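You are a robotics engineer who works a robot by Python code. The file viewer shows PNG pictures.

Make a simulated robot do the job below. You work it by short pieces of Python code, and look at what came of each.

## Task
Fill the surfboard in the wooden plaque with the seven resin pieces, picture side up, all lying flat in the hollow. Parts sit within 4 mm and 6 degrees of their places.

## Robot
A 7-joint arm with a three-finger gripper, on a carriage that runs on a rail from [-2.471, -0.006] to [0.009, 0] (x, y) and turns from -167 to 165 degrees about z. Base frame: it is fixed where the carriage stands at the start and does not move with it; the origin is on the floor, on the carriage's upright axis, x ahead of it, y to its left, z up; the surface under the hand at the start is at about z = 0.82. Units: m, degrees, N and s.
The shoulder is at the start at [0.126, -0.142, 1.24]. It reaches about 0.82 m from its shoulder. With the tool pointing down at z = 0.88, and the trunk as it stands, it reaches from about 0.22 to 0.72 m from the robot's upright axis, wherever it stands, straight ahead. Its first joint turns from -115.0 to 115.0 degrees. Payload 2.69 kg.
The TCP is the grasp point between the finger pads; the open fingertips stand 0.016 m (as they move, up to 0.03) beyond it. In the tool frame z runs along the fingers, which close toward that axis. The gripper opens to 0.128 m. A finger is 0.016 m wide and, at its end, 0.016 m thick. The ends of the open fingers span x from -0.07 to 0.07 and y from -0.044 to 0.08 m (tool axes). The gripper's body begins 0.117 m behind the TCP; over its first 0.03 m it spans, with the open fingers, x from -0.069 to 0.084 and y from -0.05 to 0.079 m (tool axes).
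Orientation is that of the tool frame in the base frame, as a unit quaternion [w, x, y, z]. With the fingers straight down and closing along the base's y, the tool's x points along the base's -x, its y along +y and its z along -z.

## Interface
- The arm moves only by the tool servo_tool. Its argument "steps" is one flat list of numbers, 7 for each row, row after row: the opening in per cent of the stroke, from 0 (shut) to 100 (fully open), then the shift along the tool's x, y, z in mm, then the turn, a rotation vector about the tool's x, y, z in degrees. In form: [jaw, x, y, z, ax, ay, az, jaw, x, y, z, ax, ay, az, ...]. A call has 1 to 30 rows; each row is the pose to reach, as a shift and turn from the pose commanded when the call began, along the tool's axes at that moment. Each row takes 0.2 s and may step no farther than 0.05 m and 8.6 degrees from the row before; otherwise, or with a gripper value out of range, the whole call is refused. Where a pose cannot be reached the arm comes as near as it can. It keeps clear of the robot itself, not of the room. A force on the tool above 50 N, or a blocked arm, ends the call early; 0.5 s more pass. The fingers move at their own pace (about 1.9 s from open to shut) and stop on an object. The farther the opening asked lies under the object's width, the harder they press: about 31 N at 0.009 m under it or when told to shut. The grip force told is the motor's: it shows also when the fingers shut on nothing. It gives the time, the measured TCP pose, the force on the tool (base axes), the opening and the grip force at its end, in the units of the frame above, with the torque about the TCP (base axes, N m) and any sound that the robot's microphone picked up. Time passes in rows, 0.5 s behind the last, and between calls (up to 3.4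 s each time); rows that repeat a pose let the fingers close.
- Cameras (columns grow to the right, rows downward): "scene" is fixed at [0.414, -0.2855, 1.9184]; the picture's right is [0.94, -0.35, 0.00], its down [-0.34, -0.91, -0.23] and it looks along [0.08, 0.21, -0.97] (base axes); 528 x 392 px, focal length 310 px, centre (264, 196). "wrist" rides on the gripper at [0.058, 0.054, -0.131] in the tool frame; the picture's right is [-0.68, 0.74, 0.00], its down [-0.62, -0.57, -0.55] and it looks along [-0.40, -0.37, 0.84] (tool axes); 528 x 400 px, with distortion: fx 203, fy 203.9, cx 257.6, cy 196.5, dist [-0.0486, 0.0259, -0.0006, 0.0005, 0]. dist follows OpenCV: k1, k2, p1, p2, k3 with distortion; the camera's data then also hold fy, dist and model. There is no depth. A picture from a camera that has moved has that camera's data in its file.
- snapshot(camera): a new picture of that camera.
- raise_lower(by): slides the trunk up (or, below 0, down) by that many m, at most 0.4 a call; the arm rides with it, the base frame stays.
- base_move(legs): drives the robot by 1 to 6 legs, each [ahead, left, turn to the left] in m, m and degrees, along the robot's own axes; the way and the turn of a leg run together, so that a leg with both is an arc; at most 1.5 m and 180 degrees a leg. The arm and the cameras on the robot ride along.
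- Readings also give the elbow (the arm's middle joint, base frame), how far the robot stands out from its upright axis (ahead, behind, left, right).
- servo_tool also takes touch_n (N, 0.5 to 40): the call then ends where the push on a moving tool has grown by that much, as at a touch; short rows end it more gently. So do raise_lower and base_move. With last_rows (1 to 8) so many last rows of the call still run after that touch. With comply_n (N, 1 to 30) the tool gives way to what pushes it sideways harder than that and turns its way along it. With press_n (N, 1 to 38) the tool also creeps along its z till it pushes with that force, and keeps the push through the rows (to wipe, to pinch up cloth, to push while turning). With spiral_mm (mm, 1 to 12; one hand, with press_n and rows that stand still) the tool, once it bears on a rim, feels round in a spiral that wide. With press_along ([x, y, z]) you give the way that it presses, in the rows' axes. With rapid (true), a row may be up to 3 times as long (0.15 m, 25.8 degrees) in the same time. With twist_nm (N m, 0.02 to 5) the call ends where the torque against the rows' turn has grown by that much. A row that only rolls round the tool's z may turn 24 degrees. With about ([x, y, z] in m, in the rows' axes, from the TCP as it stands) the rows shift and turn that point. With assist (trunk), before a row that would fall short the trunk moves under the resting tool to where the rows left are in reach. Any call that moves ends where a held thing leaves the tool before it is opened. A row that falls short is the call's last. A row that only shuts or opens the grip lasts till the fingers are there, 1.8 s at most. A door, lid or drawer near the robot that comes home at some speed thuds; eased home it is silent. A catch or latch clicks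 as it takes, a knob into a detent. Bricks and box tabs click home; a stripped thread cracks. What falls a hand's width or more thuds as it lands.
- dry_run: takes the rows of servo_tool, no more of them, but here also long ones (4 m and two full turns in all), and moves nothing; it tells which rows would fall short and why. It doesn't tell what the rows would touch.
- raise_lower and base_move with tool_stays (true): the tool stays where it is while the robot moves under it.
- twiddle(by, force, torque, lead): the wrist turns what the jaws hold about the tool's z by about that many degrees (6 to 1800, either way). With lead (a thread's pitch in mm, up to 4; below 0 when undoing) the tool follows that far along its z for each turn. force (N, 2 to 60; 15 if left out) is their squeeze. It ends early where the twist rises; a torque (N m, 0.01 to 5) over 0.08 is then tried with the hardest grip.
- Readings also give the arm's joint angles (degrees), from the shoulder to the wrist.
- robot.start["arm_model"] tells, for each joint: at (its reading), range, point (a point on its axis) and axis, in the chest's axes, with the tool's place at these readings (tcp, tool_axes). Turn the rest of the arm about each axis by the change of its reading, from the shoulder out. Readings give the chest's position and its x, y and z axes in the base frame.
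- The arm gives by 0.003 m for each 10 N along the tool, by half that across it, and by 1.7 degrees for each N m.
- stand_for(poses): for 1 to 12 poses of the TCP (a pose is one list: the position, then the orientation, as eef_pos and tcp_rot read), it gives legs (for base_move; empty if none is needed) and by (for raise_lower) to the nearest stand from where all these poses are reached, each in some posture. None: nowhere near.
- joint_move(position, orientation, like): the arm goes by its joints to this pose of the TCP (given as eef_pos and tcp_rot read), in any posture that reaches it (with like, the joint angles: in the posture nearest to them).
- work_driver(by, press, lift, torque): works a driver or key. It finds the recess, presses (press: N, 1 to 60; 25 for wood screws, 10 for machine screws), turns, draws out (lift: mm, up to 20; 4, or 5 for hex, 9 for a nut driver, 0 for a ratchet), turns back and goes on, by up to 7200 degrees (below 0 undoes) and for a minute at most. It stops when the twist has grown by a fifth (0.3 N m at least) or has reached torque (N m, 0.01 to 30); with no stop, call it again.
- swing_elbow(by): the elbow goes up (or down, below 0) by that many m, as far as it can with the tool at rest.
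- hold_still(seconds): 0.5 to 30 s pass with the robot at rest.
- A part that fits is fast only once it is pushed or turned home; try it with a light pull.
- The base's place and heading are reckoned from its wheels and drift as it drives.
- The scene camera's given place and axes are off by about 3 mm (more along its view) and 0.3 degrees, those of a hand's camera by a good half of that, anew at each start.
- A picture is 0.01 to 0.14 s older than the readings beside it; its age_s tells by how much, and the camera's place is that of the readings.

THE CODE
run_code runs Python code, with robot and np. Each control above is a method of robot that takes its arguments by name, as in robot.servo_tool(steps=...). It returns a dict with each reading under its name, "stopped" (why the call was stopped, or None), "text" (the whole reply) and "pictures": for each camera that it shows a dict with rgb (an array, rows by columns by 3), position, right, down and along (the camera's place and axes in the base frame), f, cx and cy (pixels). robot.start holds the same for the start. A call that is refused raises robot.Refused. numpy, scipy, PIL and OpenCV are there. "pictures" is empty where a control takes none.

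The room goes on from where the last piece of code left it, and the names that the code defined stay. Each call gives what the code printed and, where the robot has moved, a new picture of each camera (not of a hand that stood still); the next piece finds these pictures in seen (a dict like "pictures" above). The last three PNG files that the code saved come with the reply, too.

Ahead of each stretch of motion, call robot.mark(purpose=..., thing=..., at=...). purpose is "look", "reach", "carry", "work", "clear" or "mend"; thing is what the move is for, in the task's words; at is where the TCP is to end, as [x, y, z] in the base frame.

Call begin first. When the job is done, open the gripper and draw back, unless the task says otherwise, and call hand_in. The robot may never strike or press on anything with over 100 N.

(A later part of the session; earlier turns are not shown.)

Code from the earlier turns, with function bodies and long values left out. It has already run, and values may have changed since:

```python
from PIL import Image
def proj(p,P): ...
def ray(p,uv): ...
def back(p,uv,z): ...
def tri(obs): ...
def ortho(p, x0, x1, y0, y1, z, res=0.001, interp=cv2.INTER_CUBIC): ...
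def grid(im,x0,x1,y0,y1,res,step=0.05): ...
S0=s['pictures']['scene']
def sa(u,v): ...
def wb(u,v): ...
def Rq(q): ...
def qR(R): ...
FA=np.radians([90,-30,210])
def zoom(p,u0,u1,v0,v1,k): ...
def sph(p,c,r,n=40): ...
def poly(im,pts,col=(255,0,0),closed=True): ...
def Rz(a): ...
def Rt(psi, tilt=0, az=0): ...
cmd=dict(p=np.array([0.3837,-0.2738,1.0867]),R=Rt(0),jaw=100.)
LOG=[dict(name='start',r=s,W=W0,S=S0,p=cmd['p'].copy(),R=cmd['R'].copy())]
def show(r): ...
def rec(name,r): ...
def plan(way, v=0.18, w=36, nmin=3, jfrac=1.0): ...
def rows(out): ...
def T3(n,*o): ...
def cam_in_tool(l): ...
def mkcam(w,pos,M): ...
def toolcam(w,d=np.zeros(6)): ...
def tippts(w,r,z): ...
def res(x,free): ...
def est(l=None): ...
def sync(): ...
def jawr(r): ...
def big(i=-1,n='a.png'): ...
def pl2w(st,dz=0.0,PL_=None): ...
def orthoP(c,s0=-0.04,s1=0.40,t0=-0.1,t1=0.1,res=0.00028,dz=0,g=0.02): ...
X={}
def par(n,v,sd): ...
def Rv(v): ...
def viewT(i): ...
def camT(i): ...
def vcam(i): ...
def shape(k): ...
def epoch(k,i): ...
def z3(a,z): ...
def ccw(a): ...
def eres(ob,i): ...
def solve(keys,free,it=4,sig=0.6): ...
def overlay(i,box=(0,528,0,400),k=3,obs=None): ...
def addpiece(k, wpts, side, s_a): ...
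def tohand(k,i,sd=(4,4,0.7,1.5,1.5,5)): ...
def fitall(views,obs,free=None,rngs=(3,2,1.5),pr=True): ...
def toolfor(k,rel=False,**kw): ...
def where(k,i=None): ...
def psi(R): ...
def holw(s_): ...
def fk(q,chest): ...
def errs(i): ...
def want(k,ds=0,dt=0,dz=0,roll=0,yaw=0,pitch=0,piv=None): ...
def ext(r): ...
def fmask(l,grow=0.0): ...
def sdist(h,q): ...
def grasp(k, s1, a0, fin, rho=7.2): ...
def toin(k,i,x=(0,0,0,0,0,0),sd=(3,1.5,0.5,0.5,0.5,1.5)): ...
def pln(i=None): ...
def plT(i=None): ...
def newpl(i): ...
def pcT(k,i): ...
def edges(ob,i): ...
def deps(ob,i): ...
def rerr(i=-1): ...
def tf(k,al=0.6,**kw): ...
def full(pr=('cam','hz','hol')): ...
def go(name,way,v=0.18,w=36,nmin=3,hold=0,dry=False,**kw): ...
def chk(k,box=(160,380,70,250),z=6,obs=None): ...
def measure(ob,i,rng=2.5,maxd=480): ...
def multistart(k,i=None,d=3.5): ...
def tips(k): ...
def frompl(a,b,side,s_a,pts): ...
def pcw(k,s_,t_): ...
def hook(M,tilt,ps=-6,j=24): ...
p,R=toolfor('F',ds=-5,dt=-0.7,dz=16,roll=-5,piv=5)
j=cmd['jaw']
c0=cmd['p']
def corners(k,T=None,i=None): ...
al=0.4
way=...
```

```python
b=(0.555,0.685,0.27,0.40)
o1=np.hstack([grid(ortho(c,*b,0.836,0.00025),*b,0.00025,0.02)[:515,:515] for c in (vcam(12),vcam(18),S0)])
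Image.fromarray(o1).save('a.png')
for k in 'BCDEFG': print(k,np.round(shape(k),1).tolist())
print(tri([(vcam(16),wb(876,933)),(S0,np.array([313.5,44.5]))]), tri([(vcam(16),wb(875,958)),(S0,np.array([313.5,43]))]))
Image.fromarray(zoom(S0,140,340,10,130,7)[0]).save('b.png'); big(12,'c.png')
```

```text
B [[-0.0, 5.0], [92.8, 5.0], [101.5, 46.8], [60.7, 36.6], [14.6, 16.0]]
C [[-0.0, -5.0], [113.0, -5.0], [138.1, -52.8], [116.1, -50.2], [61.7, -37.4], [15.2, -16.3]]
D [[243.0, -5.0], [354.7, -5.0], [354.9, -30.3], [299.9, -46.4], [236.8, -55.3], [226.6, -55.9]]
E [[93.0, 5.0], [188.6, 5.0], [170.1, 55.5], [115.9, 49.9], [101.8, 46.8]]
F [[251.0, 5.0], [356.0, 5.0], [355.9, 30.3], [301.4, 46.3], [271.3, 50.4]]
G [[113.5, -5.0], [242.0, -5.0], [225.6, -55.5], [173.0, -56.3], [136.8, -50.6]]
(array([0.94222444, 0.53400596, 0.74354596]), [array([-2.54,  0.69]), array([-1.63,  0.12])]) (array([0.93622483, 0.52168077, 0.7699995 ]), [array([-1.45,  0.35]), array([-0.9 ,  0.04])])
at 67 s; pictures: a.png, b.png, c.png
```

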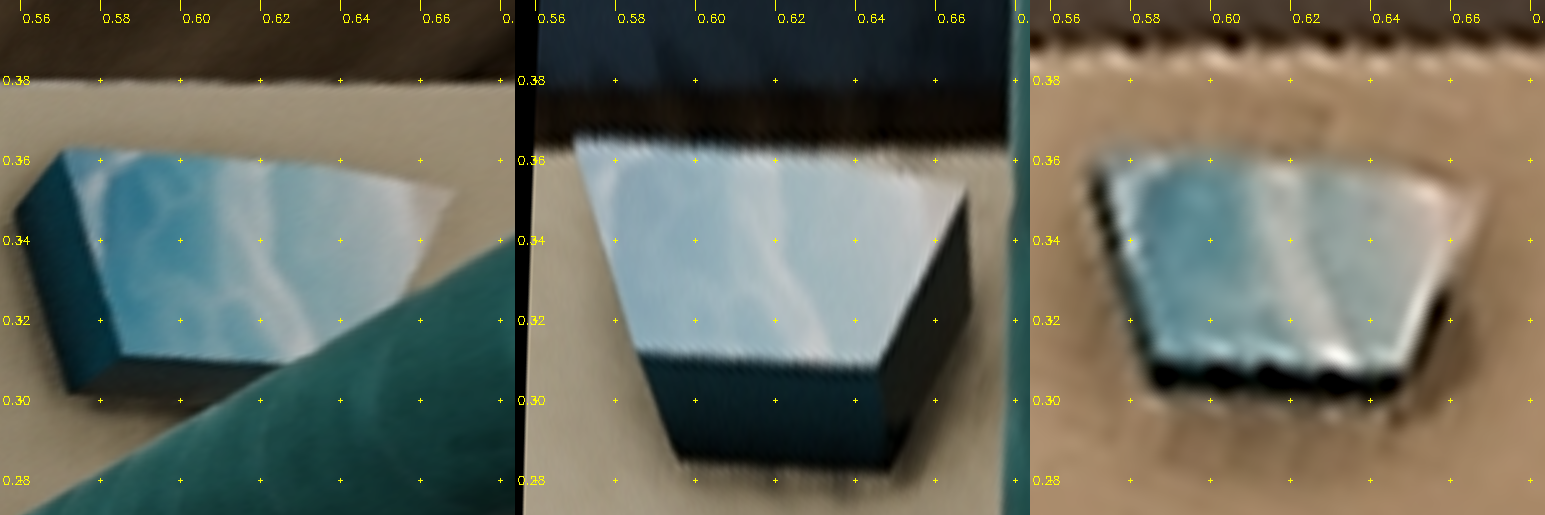

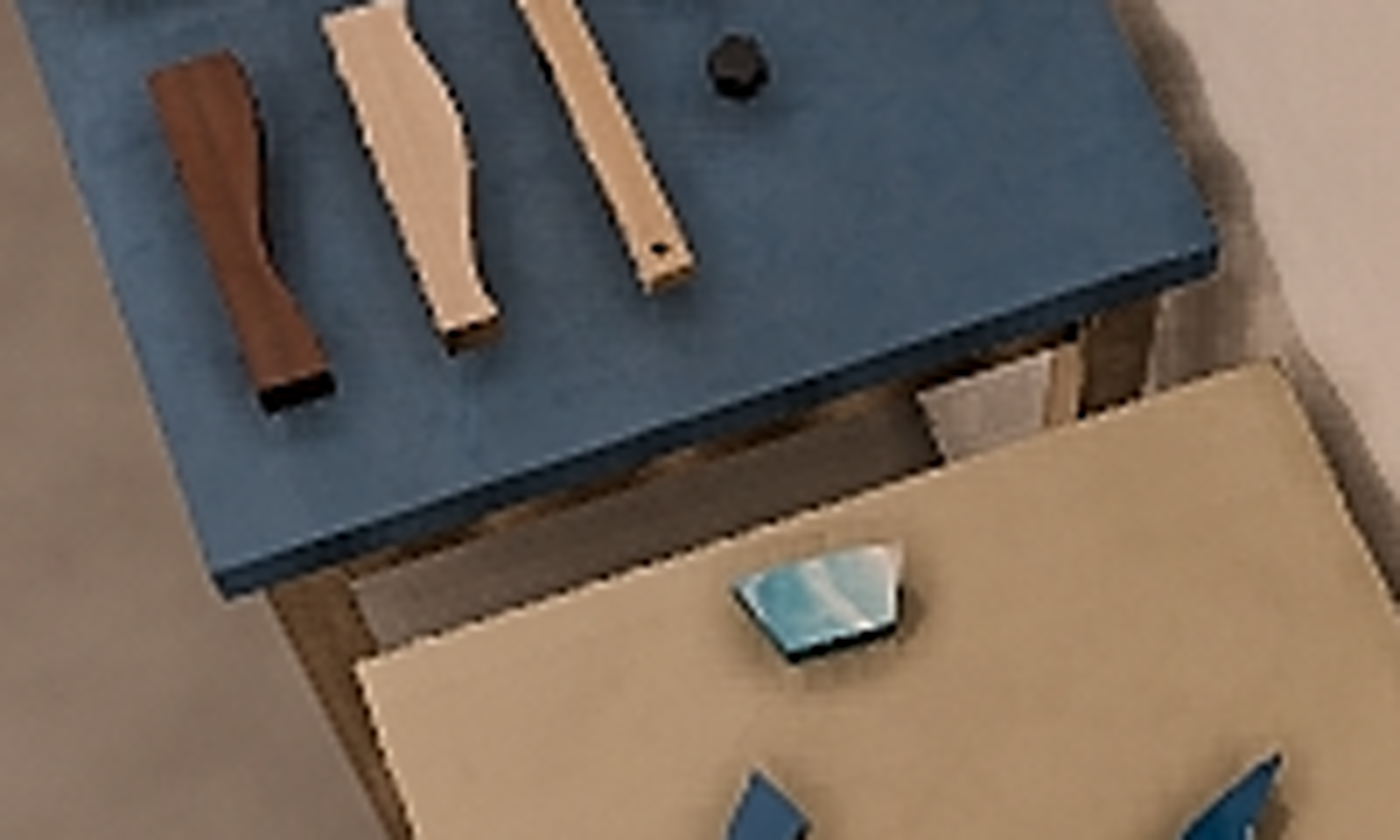

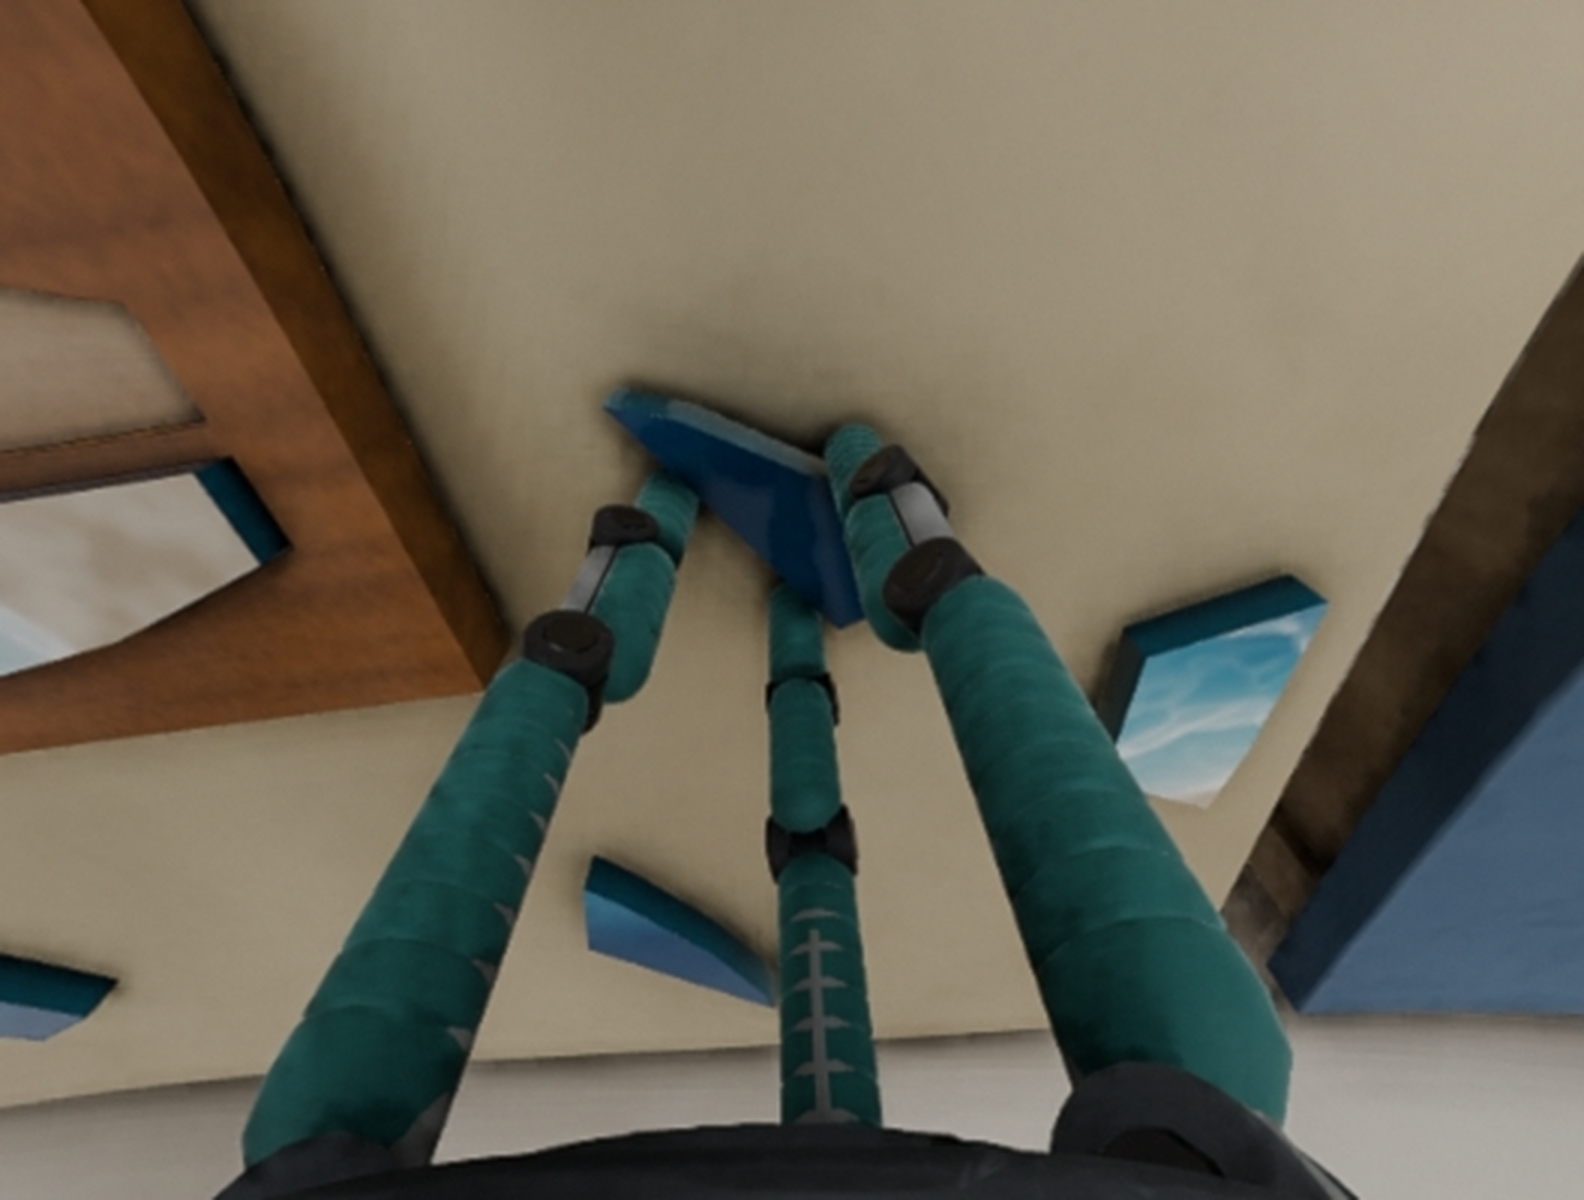

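```python
a_,b_=(585.3,311.7),(645.7,308.3); addpiece('A',[a_,b_,(668.5,352.5),*frompl(a_,b_,1,189.5,[(236,54.8)]),(570.5,362.8)],1,189.5)
robot.mark(purpose='clear',thing='short tail resin piece',at=[float(v) for v in cmd['p']+[0,0,0.03]])
r=go('F open',[(cmd['p'],cmd['R'],56)],nmin=1); nF=toin('F',len(LOG)-1,(-2.1,-0.3,1.7,0,0,0),sd=(3,1.5,3,3,3,1.5))
chk('F',obs=['P','D','F']); corners('F')
```

```text
A [[189.5, 5.0], [250.0, 5.0], [270.3, 50.4], [236.0, 54.8], [171.9, 55.2]] -3.221858925465869
{'stopped': None, 'time': 67.7, 'eef_pos': [0.4619, 0.0058, 0.8835], 'tcp_rot': [0.015, 0.96, 0.276, 0.045], 'force': [0.1, 0.3, -0.9], 'wrist_torque': [0.0, -0.01, -0.03], 'gripper_width': 0.0718, 'grip_force': 0.1, 'joint angles': [10.4, -19.3, 29.9, 146.5, 31.0, -2.3, 126.9], 'chest position': [-0.0003, 0.0005, 1.1615]}
  >> mean force: [-0.03, 0.17, -0.18]
  >> joints allow a turn about the tool's z of: [160.0, -330.0]
view 28 F open err mm [ 0.5  0.1 -0.8] deg [-0.21  0.03  0.06]
rms px 0.145
v28 [-0.03, 0.16, -0.05, 0.01, 0.12, -0.08] +- 
Fi28 [-3.43, -0.18, 2.52, 0.47, -0.39, 0.68] +- [0.42, 0.71, 1.62, 1.73, 1.58, 0.65]
F at (array([-3.43, -0.18,  2.52]), array([ 0.47, -0.39,  0.68]))
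28 F open [ 0.5  0.1 -0.8] [ 1.7 -0.4 -0.2] [-0.4  0.1 -0.6] [ 1.1 -0.  -0.5]
 bottom corners (s,t,z over rim,gap): [(248.0, 4.3, -6.2, 0.13), (353.0, 5.5, -5.4, 1.37), (352.5, 30.8, -5.2, -0.08), (297.9, 46.2, -5.5, -0.07), (267.7, 49.9, -5.6, 0.39)]
 tips [[256.9, -4.6, 12.1], [332.1, -4.8, 11.6], [294.6, 60.2, 5.8]]
at 68 s; pictures: scene, wrist, a.png, b.png
```

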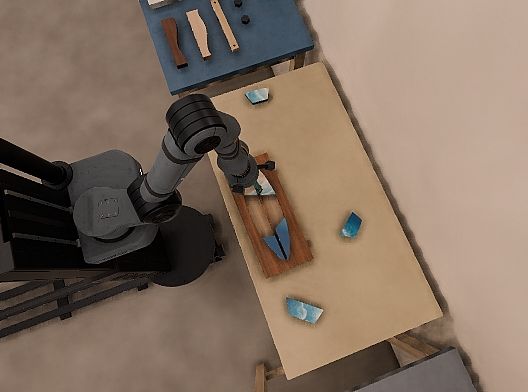

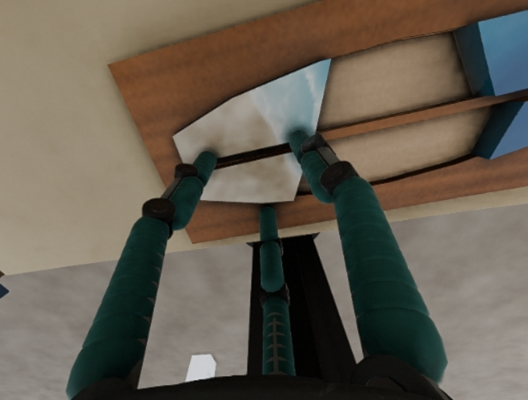

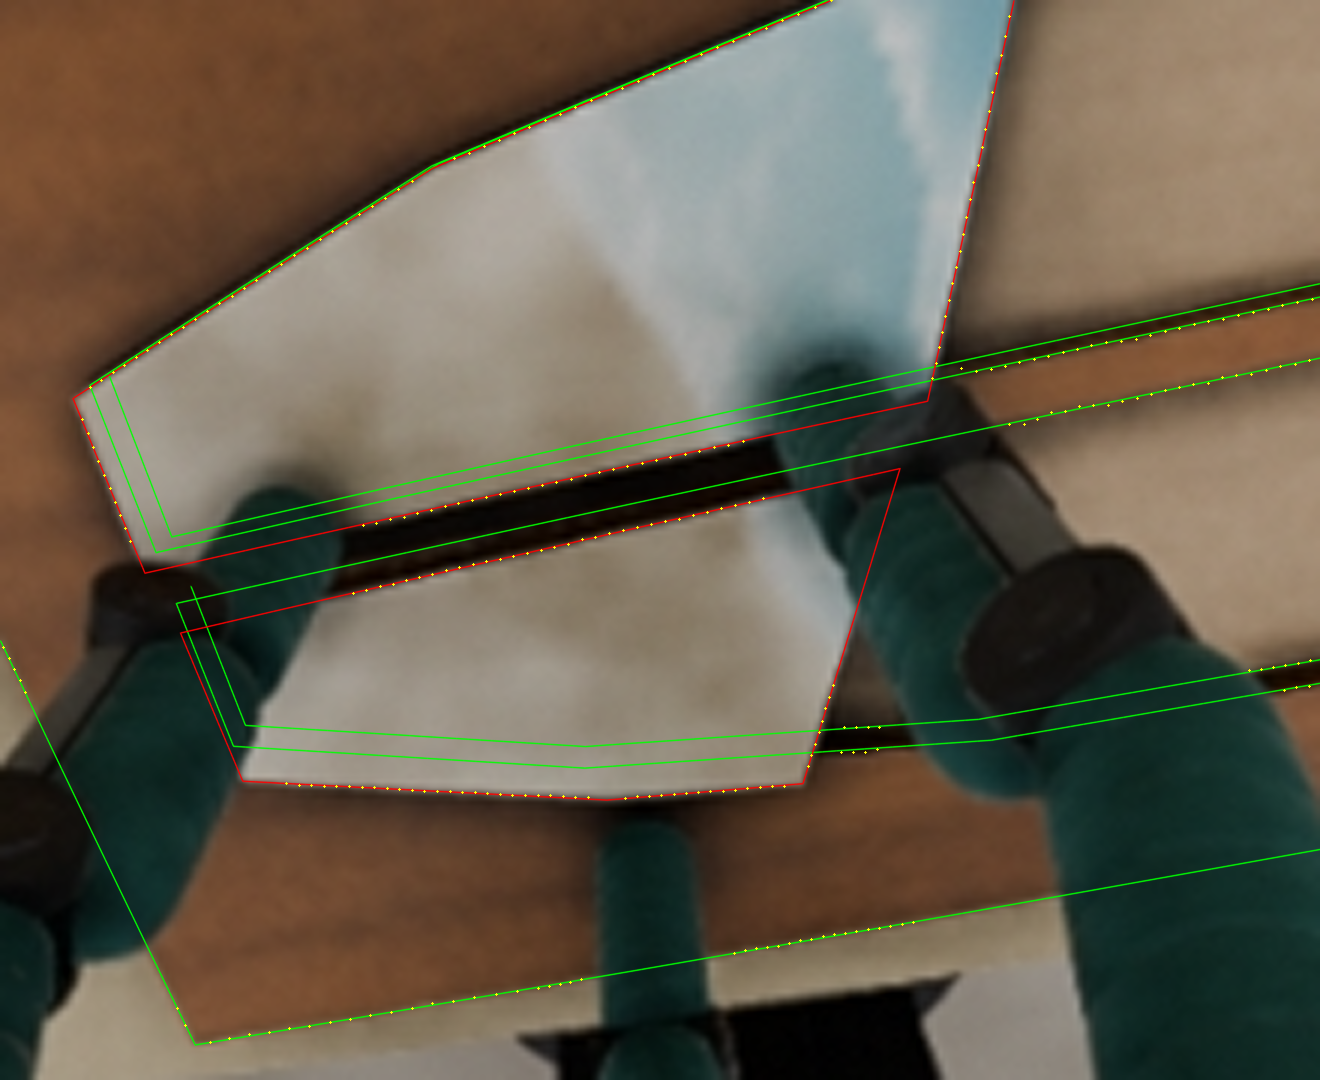

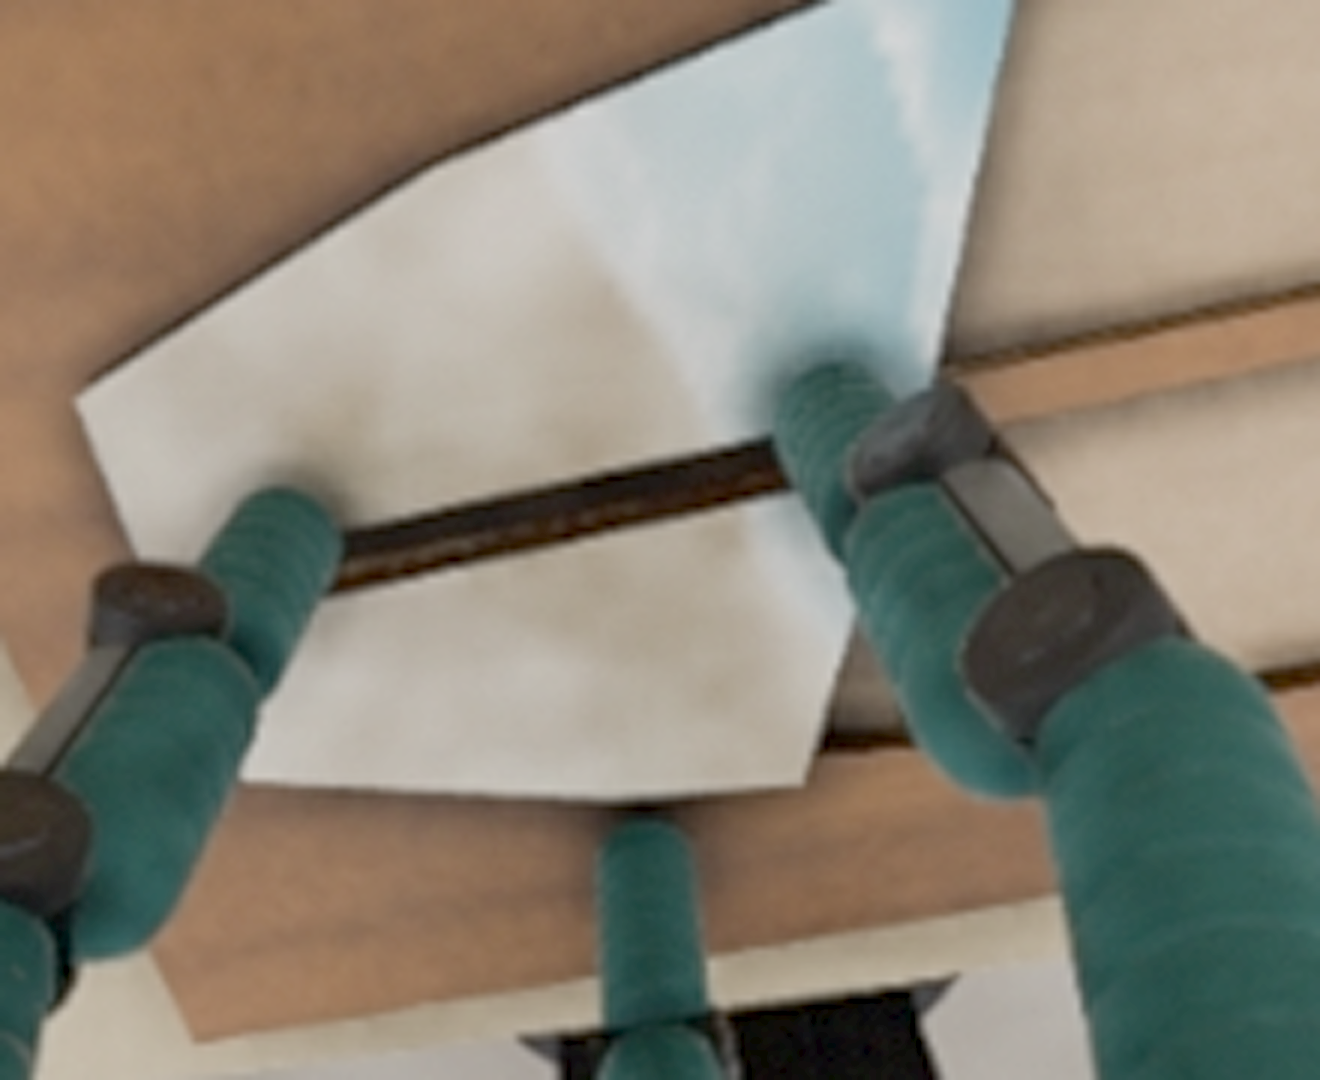

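```python
xy,ps,rg=grasp('A',219,-93,3)
robot.mark(purpose='reach',thing='small foam resin piece',at=[float(xy[0]),float(xy[1]),0.857])
r=go('A hover',[(cmd['p']+[0.002,0,0.025],cmd['R'],56),([0.495,0.07,0.925],Rt(-128),74),([xy[0]-0.012,xy[1]-0.025,0.905],Rt(ps),74),([*xy,0.886],Rt(ps),74)],v=0.17,w=39,hold=1)
fitall([len(LOG)-1],['A'],free=['A0'],rngs=(4,3,2)); full(('cam','hz','shA'))
Image.fromarray(overlay(len(LOG)-1)).save('a.png')
```

```text
A fingers [[219.0, -2.2], [258.0, 59.2], [185.3, 62.3]] r 42.0 a -92.4 xy [0.6185 0.3447] psi -65.6 psi end 29.8 jaw 53.9 2.9046039968245856e-24
DRY 17 would fall short: row 3, 4, 5, 6, 7, 8, 9, 10, 11, 12, 13, 14, 15, 16, 17 (row 3: joint 4, 5 at its end (1 is at the shoulder); short by 0.009 m and 2.0 degrees; another posture of the arm reaches the last pose; with assist the robot looks for a place from which the rows are in reach)
Traceback (most recent call last):
  File "code41", line 4, in <module>
    r=go('A hover',[(cmd['p']+[0.002,0,0.025],cmd['R'],56),([0.495,0.07,0.925],Rt(-128),74),([xy[0]-0.012,xy[1]-0.025,0.905],Rt(ps),74),([*xy,0.886],Rt(ps),74)],v=0.17,w=39,hold=1)
  File "code23", line 7, in go
    if not dry: raise Exception('not in reach')
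                ^^^^^^^^^^^^^^^^^^^^^^^^^^^^^^^
Exception: not in reach
at 68 s; pictures: scene, wrist
```

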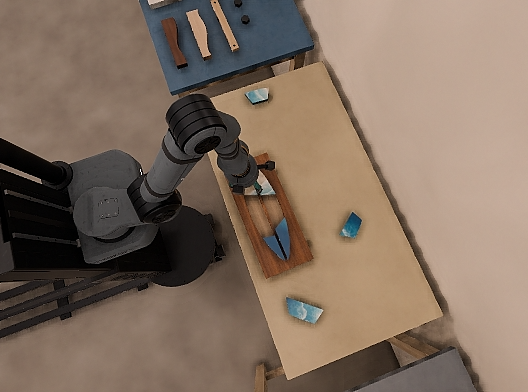

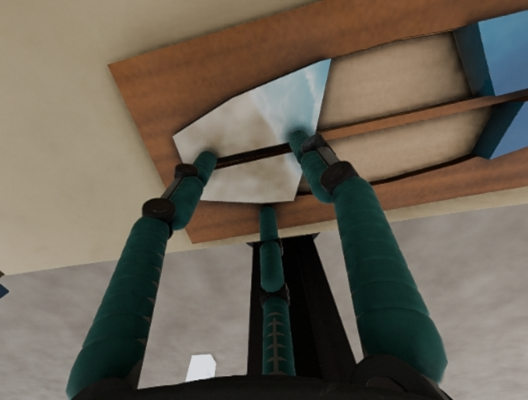

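```python
end=[([xy[0]-0.012,xy[1]-0.025,0.905],Rt(ps),74),([*xy,0.886],Rt(ps),74)]
for dy0 in (-0.004,0):
  for dx,dy in ((0.02,0.0),(0.02,-0.004),(0.03,0.005),(0.04,0.015)):
    print(dy0,dx,dy,end=' ')
    go('t',[(cmd['p']+[0.001,dy0,0.018],cmd['R'],56),(cmd['p']+[dx,dy,0.032],Rt(-146),74)]+end,v=0.17,w=39,dry=True)
for dy0 in (-0.004,0):
    print('level',dy0,end=' ')
    go('t',[(cmd['p']+[0.002,dy0,0.025],Rt(-148),56),([0.50,0.06,0.92],Rt(-128),74)]+end,v=0.17,w=39,dry=True)
```

```text
-0.004 0.02 0.0 DRY 17 would fall short: row 3, 4, 5, 6, 7, 8, 9, 10, 11, 12, 13, 14, 15, 16, 17 (row 3: joint 4 at its end (1 is at the shoulder); short by 0.011 m and 1.0 degrees; another posture of the arm reaches the last pose; with assist the robot looks for a place from which the rows are in reach)
-0.004 0.02 -0.004 DRY 17 would fall short: row 3, 4, 5, 6, 7, 8, 9, 10, 11, 12, 13, 14, 15, 16, 17 (row 3: joint 4 at its end (1 is at the shoulder); short by 0.011 m and 1.0 degrees; another posture of the arm reaches the last pose; with assist the robot looks for a place from which the rows are in reach)
-0.004 0.03 0.005 DRY 17 would fall short: row 3, 4, 5, 6, 7, 8, 9, 10, 11, 12, 13, 14, 15, 16, 17 (row 3: joint 4 at its end (1 is at the shoulder); short by 0.011 m and 1.0 degrees; another posture of the arm reaches the last pose; with assist the robot looks for a place from which the rows are in reach)
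-0.004 0.04 0.015 DRY 17 would fall short: row 3, 4, 5, 6, 7, 8, 9, 10, 11, 12, 13, 14, 15, 16, 17 (row 3: joint 4 at its end (1 is at the shoulder); short by 0.011 m and 1.0 degrees; another posture of the arm reaches the last pose; with assist the robot looks for a place from which the rows are in reach)
0 0.02 0.0 DRY 17 would fall short: row 4, 5, 6, 7, 8, 9, 10, 11, 12, 13, 14, 15, 16, 17 (row 4: joint 4, 5 at its end (1 is at the shoulder); short by 0.018 m and 4.0 degrees; another posture of the arm reaches the last pose; with assist the robot looks for a place from which the rows are in reach)
0 0.02 -0.004 DRY 17 would fall short: row 4, 5, 6, 7, 8, 9, 10, 11, 12, 13, 14, 15, 16, 17 (row 4: joint 4, 5 at its end (1 is at the shoulder); short by 0.018 m and 4.0 degrees; another posture of the arm reaches the last pose; with assist the robot looks for a place from which the rows are in reach)
0 0.03 0.005 DRY 17 would fall short: row 3, 4, 5, 6, 7, 8, 9, 10, 11, 12, 13, 14, 15, 16, 17 (row 3: joint 4 at its end (1 is at the shoulder); short by 0.011 m and 1.0 degrees; another posture of the arm reaches the last pose; with assist the robot looks for a place from which the rows are in reach)
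0 0.04 0.015 DRY 17 would fall short: row 3, 4, 5, 6, 7, 8, 9, 10, 11, 12, 13, 14, 15, 16, 17 (row 3: joint 4 at its end (1 is at the shoulder); short by 0.011 m and 1.0 degrees; another posture of the arm reaches the last pose; with assist the robot looks for a place from which the rows are in reach)
level -0.004 DRY 16 every row is in reach
level 0 DRY 16 every row is in reach
at 68 s; pictures: scene, wrist
```

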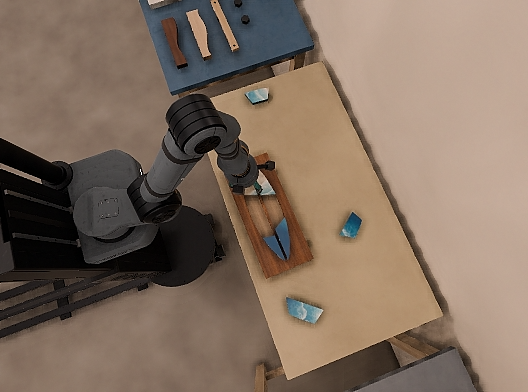

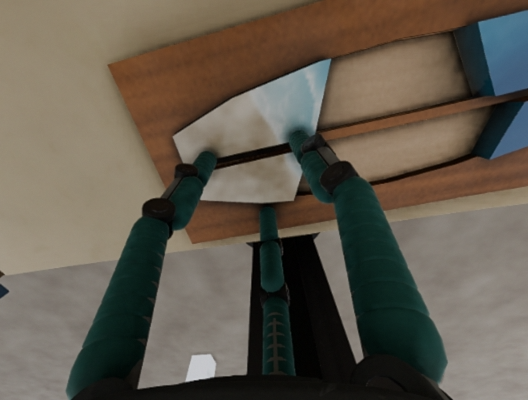

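```python
r=go('A hover',[(cmd['p']+[0.001,-0.002,0.025],Rt(-148),56),([0.50,0.06,0.92],Rt(-128),74)]+end,v=0.17,w=39,hold=1)
fitall([len(LOG)-1],['A'],free=['A0'],rngs=(4,3,2)); full(('cam','hz','shA'))
Image.fromarray(overlay(len(LOG)-1)).save('a.png')
```

```text
{'stopped': None, 'time': 71.9, 'eef_pos': [0.6185, 0.3446, 0.885], 'tcp_rot': [0.0, 0.543, 0.84, -0.001], 'force': [0.1, -0.4, -0.9], 'wrist_torque': [0.02, 0.0, -0.02], 'gripper_width': 0.0942, 'grip_force': 0.1, 'joint angles': [-28.1, -4.7, 66.5, 51.6, -20.3, 73.0, 78.2], 'chest position': [-0.0003, 0.0005, 1.1617]}
  >> joints allow a turn about the tool's z of: [110.0, -250.0]
view 29 A hover err mm [ 0.  -0.1 -1. ] deg [-0.1   0.06 -0.12]
rms px 0.273
A0 [621.07, 339.28, -3.69] +- [0.11, 0.08, 0.18]
cam [1.31, 0.49, 2.17, 0.1, -0.29, -0.06]
hz [819.86, 16.01, 7.65]
shA [189.5, 5.0, 249.68, 5.0, 269.9, 50.65, 236.47, 55.22, 170.93, 55.97]
pl [492.83, -288.0, 843.6, 92.19]
pl8 [492.83, -288.05, 844.26, 92.19]
v29 [-0.1, -0.1, 0.09, 0.01, -0.0, 0.04]
Di9 [0.19, 1.03, 1.79, -0.16, -0.08, -0.04]
Bi15 [-0.51, -0.21, 1.73, 0.2, 0.22, 0.14]
Ci21 [-0.65, 0.6, 2.01, 0.07, 0.88, -0.05]
Fi28 [-3.44, -0.16, 2.51, 0.45, -0.4, 0.68]
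E0 [757.64, -257.41, -141.91]
G0 [480.77, -461.71, -38.6]
A0 [621.29, 338.75, -3.43]
at 72 s; pictures: scene, wrist, a.png
```

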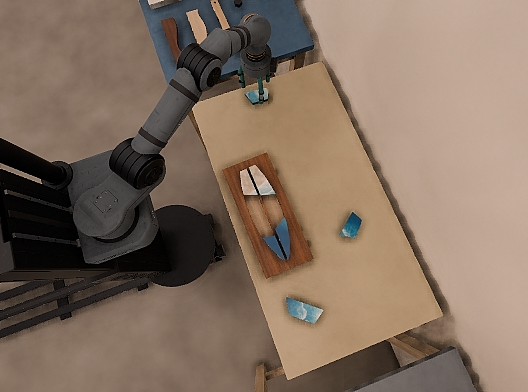

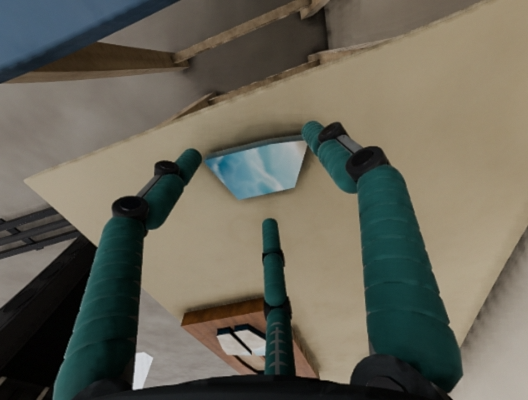

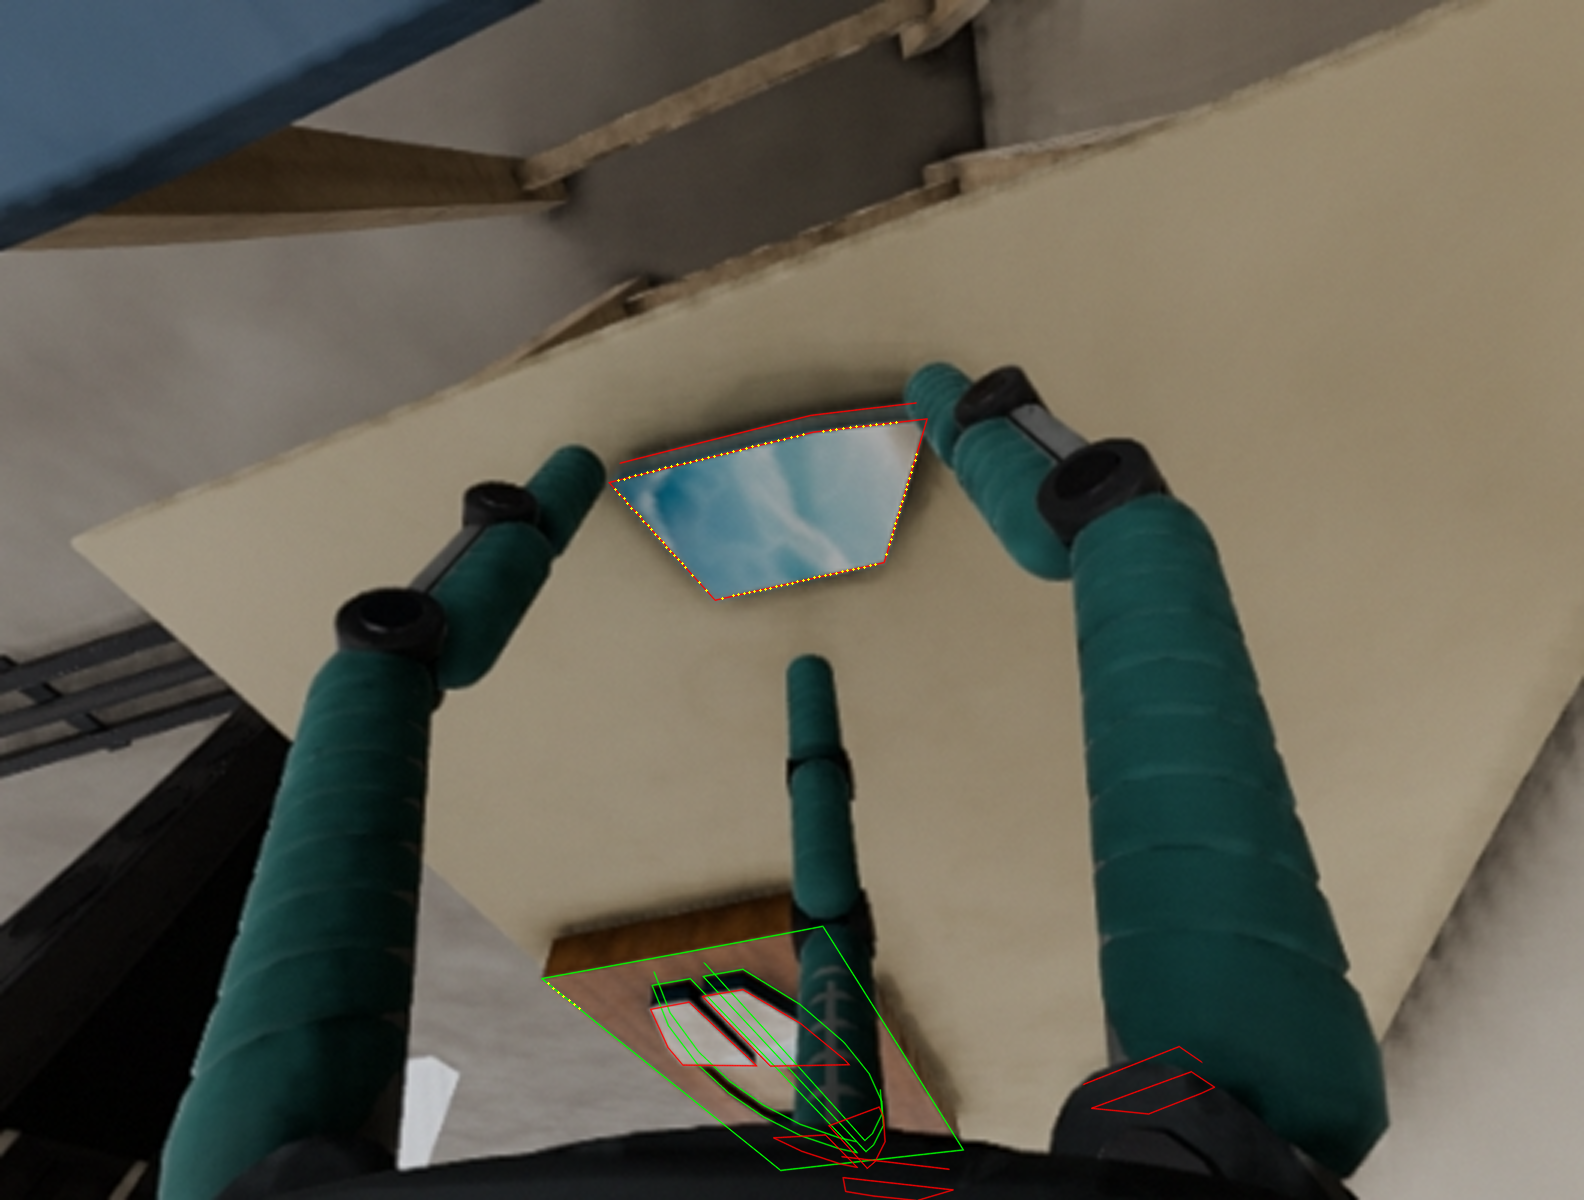

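```python
xy,ps,rg=grasp('A',218,-93,3)
r=go('A down',[([*xy,0.8578],Rt(ps),70)],v=0.05,touch_n=5)
if not r['stopped']:
    r=go('A grip',[(cmd['p'],cmd['R'],jawr(rg)-4)],nmin=1)
i=len(LOG)-1; n=tohand('A',i,sd=(4,4,0.7,0.8,0.8,5)); multistart('A'); chk('A',(160,380,90,270),obs=['A']); tips('A')
```

```text
A fingers [[218.0, -2.2], [257.6, 59.6], [184.3, 63.0]] r 42.4 a -92.7 xy [0.6181 0.345 ] psi -66.1 psi end 29.5 jaw 54.4 3.455605195320642e-26
{'stopped': None, 'time': 73.5, 'eef_pos': [0.6186, 0.3454, 0.8566], 'tcp_rot': [-0.001, 0.546, 0.838, -0.001], 'force': [-0.4, -0.5, 0.3], 'wrist_torque': [-0.02, 0.02, 0.02], 'gripper_width': 0.0898, 'grip_force': 0.1, 'joint angles': [-28.4, -4.4, 70.5, 49.9, -19.4, 70.3, 79.6], 'chest position': [-0.0002, 0.0006, 1.1617]}
  >> joints allow a turn about the tool's z of: [100.0, -250.0]
view 30 A down err mm [ 0.5  0.4 -1.2] deg [-0.03  0.16 -0.07]
{'stopped': None, 'time': 74.8, 'eef_pos': [0.6187, 0.3453, 0.8567], 'tcp_rot': [-0.001, 0.547, 0.837, -0.001], 'force': [-0.6, 0.7, 0.7], 'wrist_torque': [0.01, 0.01, 0.01], 'gripper_width': 0.0696, 'grip_force': 15.0, 'joint angles': [-28.4, -4.4, 70.5, 49.8, -19.4, 70.3, 79.6], 'chest position': [-0.0003, 0.0005, 1.1617]}
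  >> mean force: [0.06, 0.17, -0.01]
  >> joints allow a turn about the tool's z of: [100.0, -250.0]
view 31 A grip err mm [ 0.6  0.3 -1.1] deg [-0.03  0.16 -0.23]
rms px 0.099
v31 [0.0, 0.0, 0.0, 0.0, 0.0, 0.0] +- 
Ah31 [-6.95, -0.89, 21.0, -0.02, -0.16, 62.87] +- [0.25, 0.31, 0.47, 0.43, 0.7, 0.48]
A at (array([ 398.  , -185.88,  -15.83]), array([-7.000e-02,  9.000e-02, -9.563e+01]))
31 A grip [ 0.6  0.3 -1.1] [ 0.8  0.8 -0.2] [ 0.7  1.6 -0.7] [ 0.7  0.6 -0.7]
tips [[258.8, 60.0, -9.7], [185.6, 63.7, -9.4], [219.0, -1.6, -9.6]]
at 75 s; pictures: scene, wrist, a.png, b.png
```

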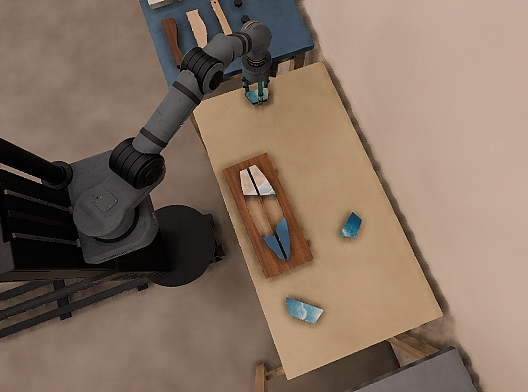

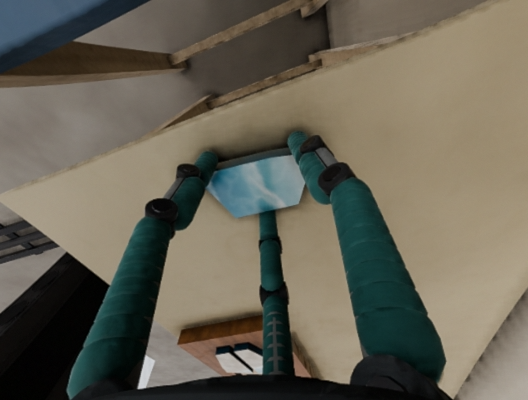

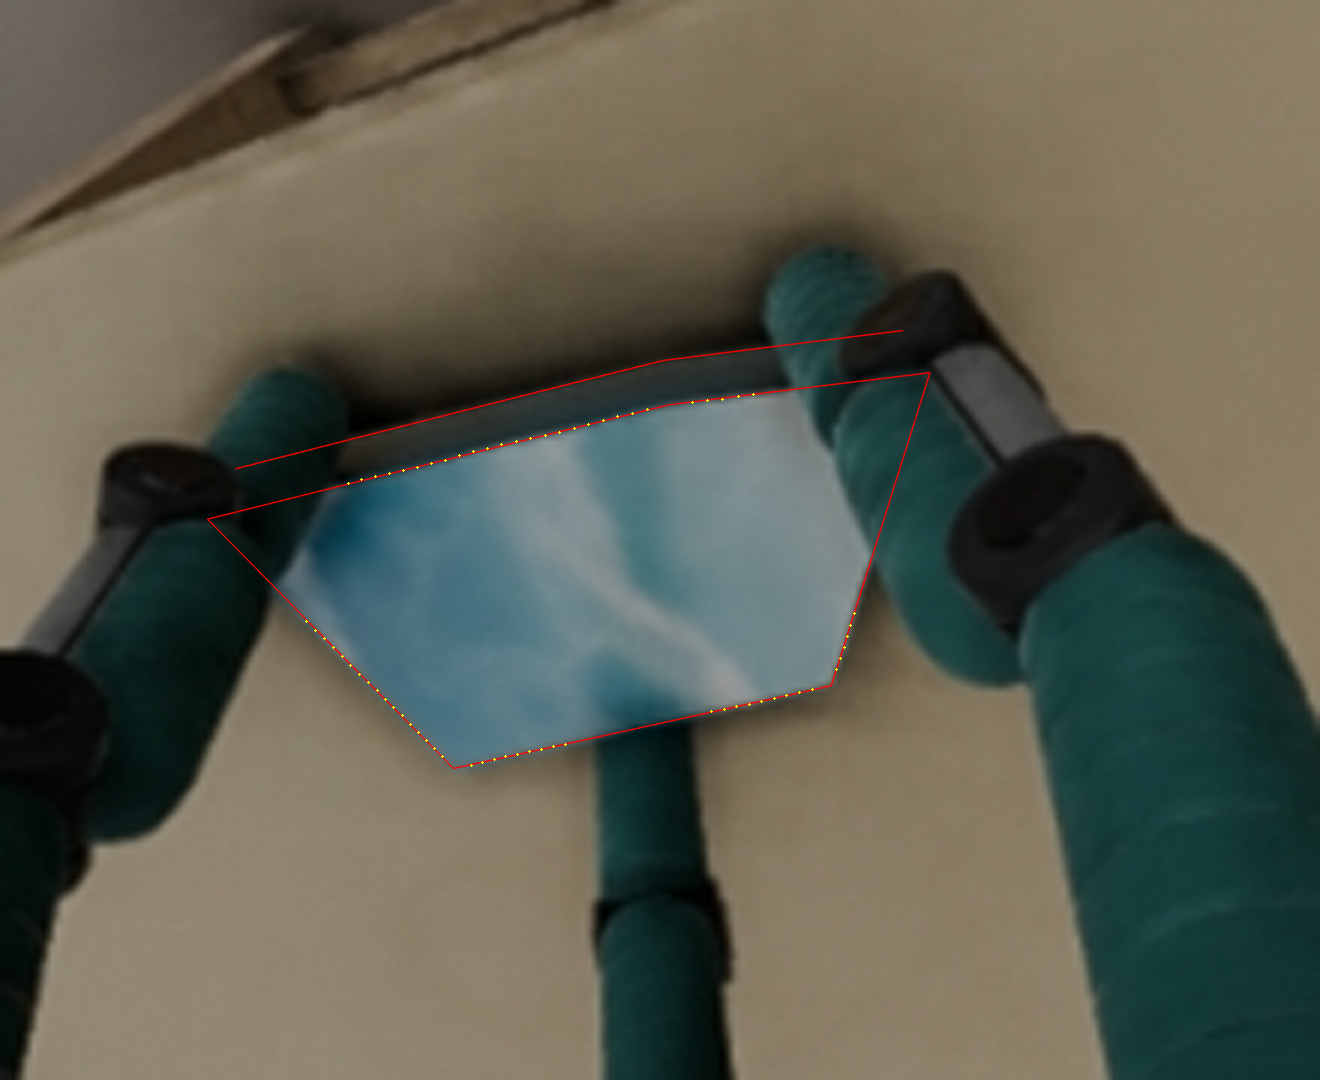

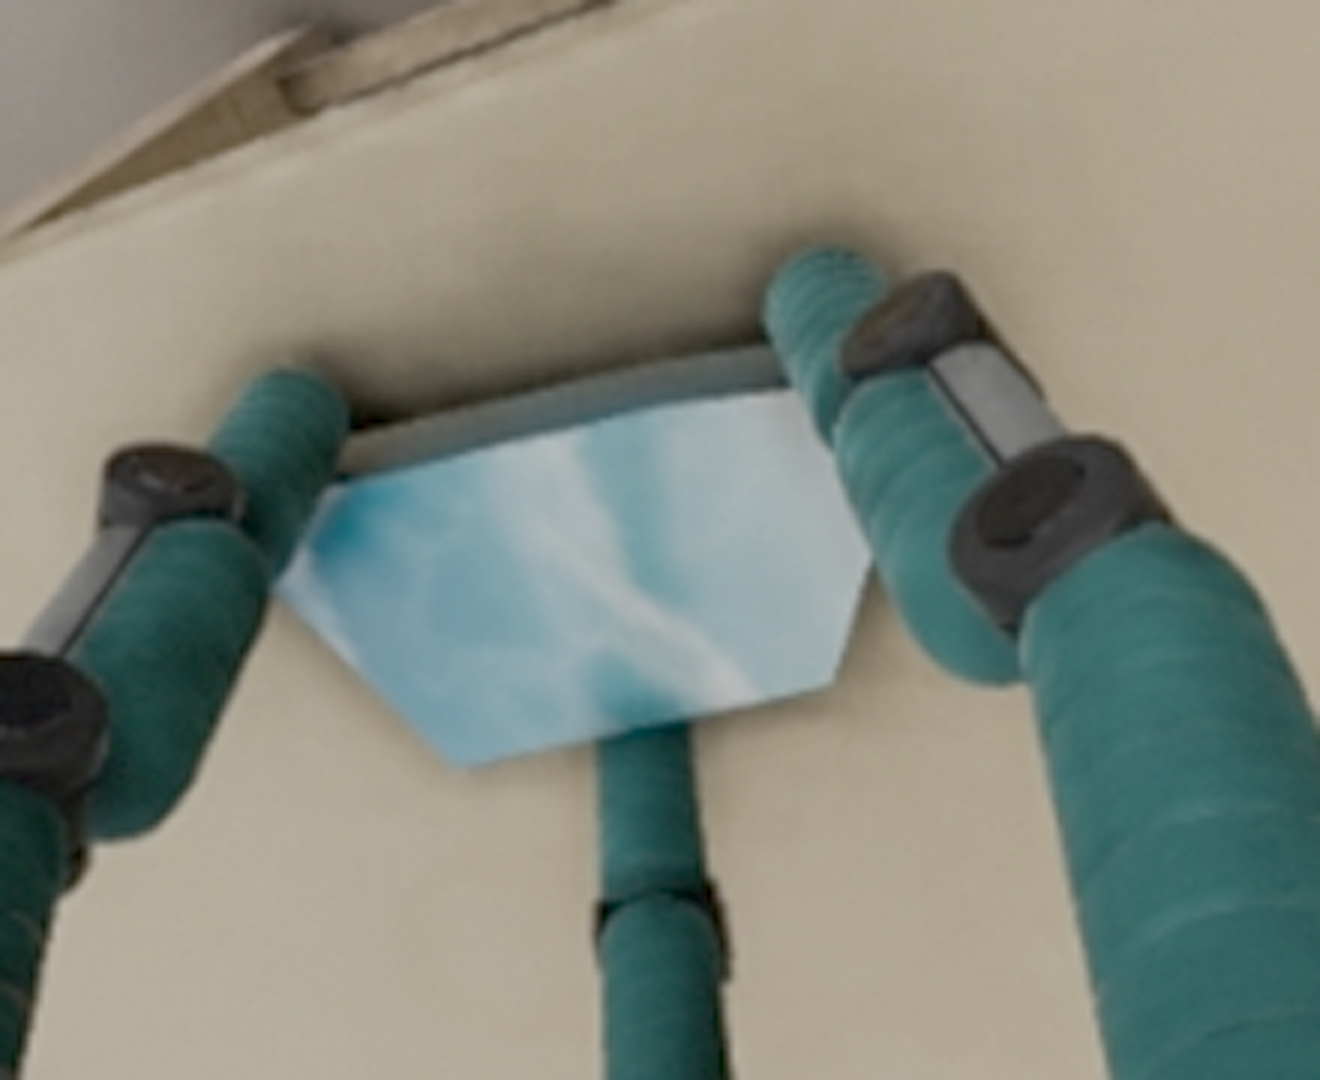

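```python
p,R=toolfor('A',ds=-7,dt=1.3,dz=13.5,roll=4,piv=5); print(p,psi(R)); j=cmd['jaw']
robot.mark(purpose='carry',thing='small foam resin piece',at=[float(v) for v in toolfor('A',dz=3.5)[0]])
c0=cmd['p']
r=go('A carry',[(c0+[-0.002,-0.004,0.035],Rt(-62),j),(c0+[-0.02,-0.055,0.062],Rt(-48),j),(p+[0.004,0.012,0.028],R,j),(p+[0,0,0.008],R,j),(p,R,j)],v=0.17,w=39,hold=1)
full(('cam','hz','shA')); corners('A'); corners('F'); errs(len(LOG)-1)
Image.fromarray(overlay(len(LOG)-1)).save('a.png')
```

```text
[ 0.44535996 -0.07550801  0.88887209] 29.38308987084177
{'stopped': None, 'time': 79.1, 'eef_pos': [0.4477, -0.0755, 0.8882], 'tcp_rot': [-0.035, -0.251, 0.967, 0.005], 'force': [0.0, -0.7, -1.1], 'wrist_torque': [-0.01, -0.02, 0.02], 'gripper_width': 0.0696, 'grip_force': 15.0, 'joint angles': [21.3, -17.7, 31.3, 137.2, -7.5, 17.9, -34.3], 'chest position': [-0.0003, 0.0005, 1.1617]}
  >> joints allow a turn about the tool's z of: [220.0, -140.0]
view 32 A carry err mm [ 2.3  0.  -0.7] deg [-0.16  0.02 -0.22]
cam [1.29, 0.51, 2.16, 0.09, -0.28, -0.07]
hz [819.82, 16.01, 7.65]
shA [189.5, 5.0, 249.72, 5.0, 269.88, 50.7, 236.03, 55.27, 170.81, 56.02]
pl [492.86, -287.94, 843.59, 92.21]
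pl8 [492.87, -288.01, 844.26, 92.21]
v32 [-0.23, 0.35, 0.19, -0.02, 0.03, -0.04]
Di9 [0.09, 1.04, 1.82, -0.26, -0.08, -0.04]
Bi15 [-0.52, -0.26, 1.78, 0.19, 0.18, 0.2]
Ci21 [-0.97, 0.63, 1.73, 0.11, 0.41, -0.08]
Fi28 [-3.61, 0.03, 2.03, 0.33, -0.18, 0.72]
E0 [757.7, -257.31, -141.9]
G0 [480.8, -461.77, -38.59]
Ah31 [-6.99, -0.88, 21.01, 0.07, -0.28, 62.97]
 bottom corners (s,t,z over rim,gap): [(181.4, 5.1, 4.5, 0.98), (241.6, 4.9, 4.3, 0.79), (261.9, 50.5, 7.6, 0.64), (228.1, 55.1, 8.0, -0.24), (162.9, 56.1, 8.2, -1.43)]
 tips [[251.0, 58.7, 15.0], [177.7, 62.7, 15.8], [210.8, -2.6, 10.9]]
 bottom corners (s,t,z over rim,gap): [(247.7, 4.4, -6.4, 0.27), (352.7, 5.7, -6.1, 1.59), (352.3, 31.1, -5.9, -0.36), (297.7, 46.4, -6.0, -0.3), (267.5, 50.1, -6.1, 0.18)]
 tips [[251.0, 58.7, 15.0], [177.7, 62.7, 15.8], [210.8, -2.6, 10.9]]
32 A carry [ 2.3  0.  -0.7] [ 0.9 -2.3 -1.5] [ 0.6 -0.  -0.8] [ 1.4 -0.8 -0.9]
at 79 s; pictures: scene, wrist, a.png
```

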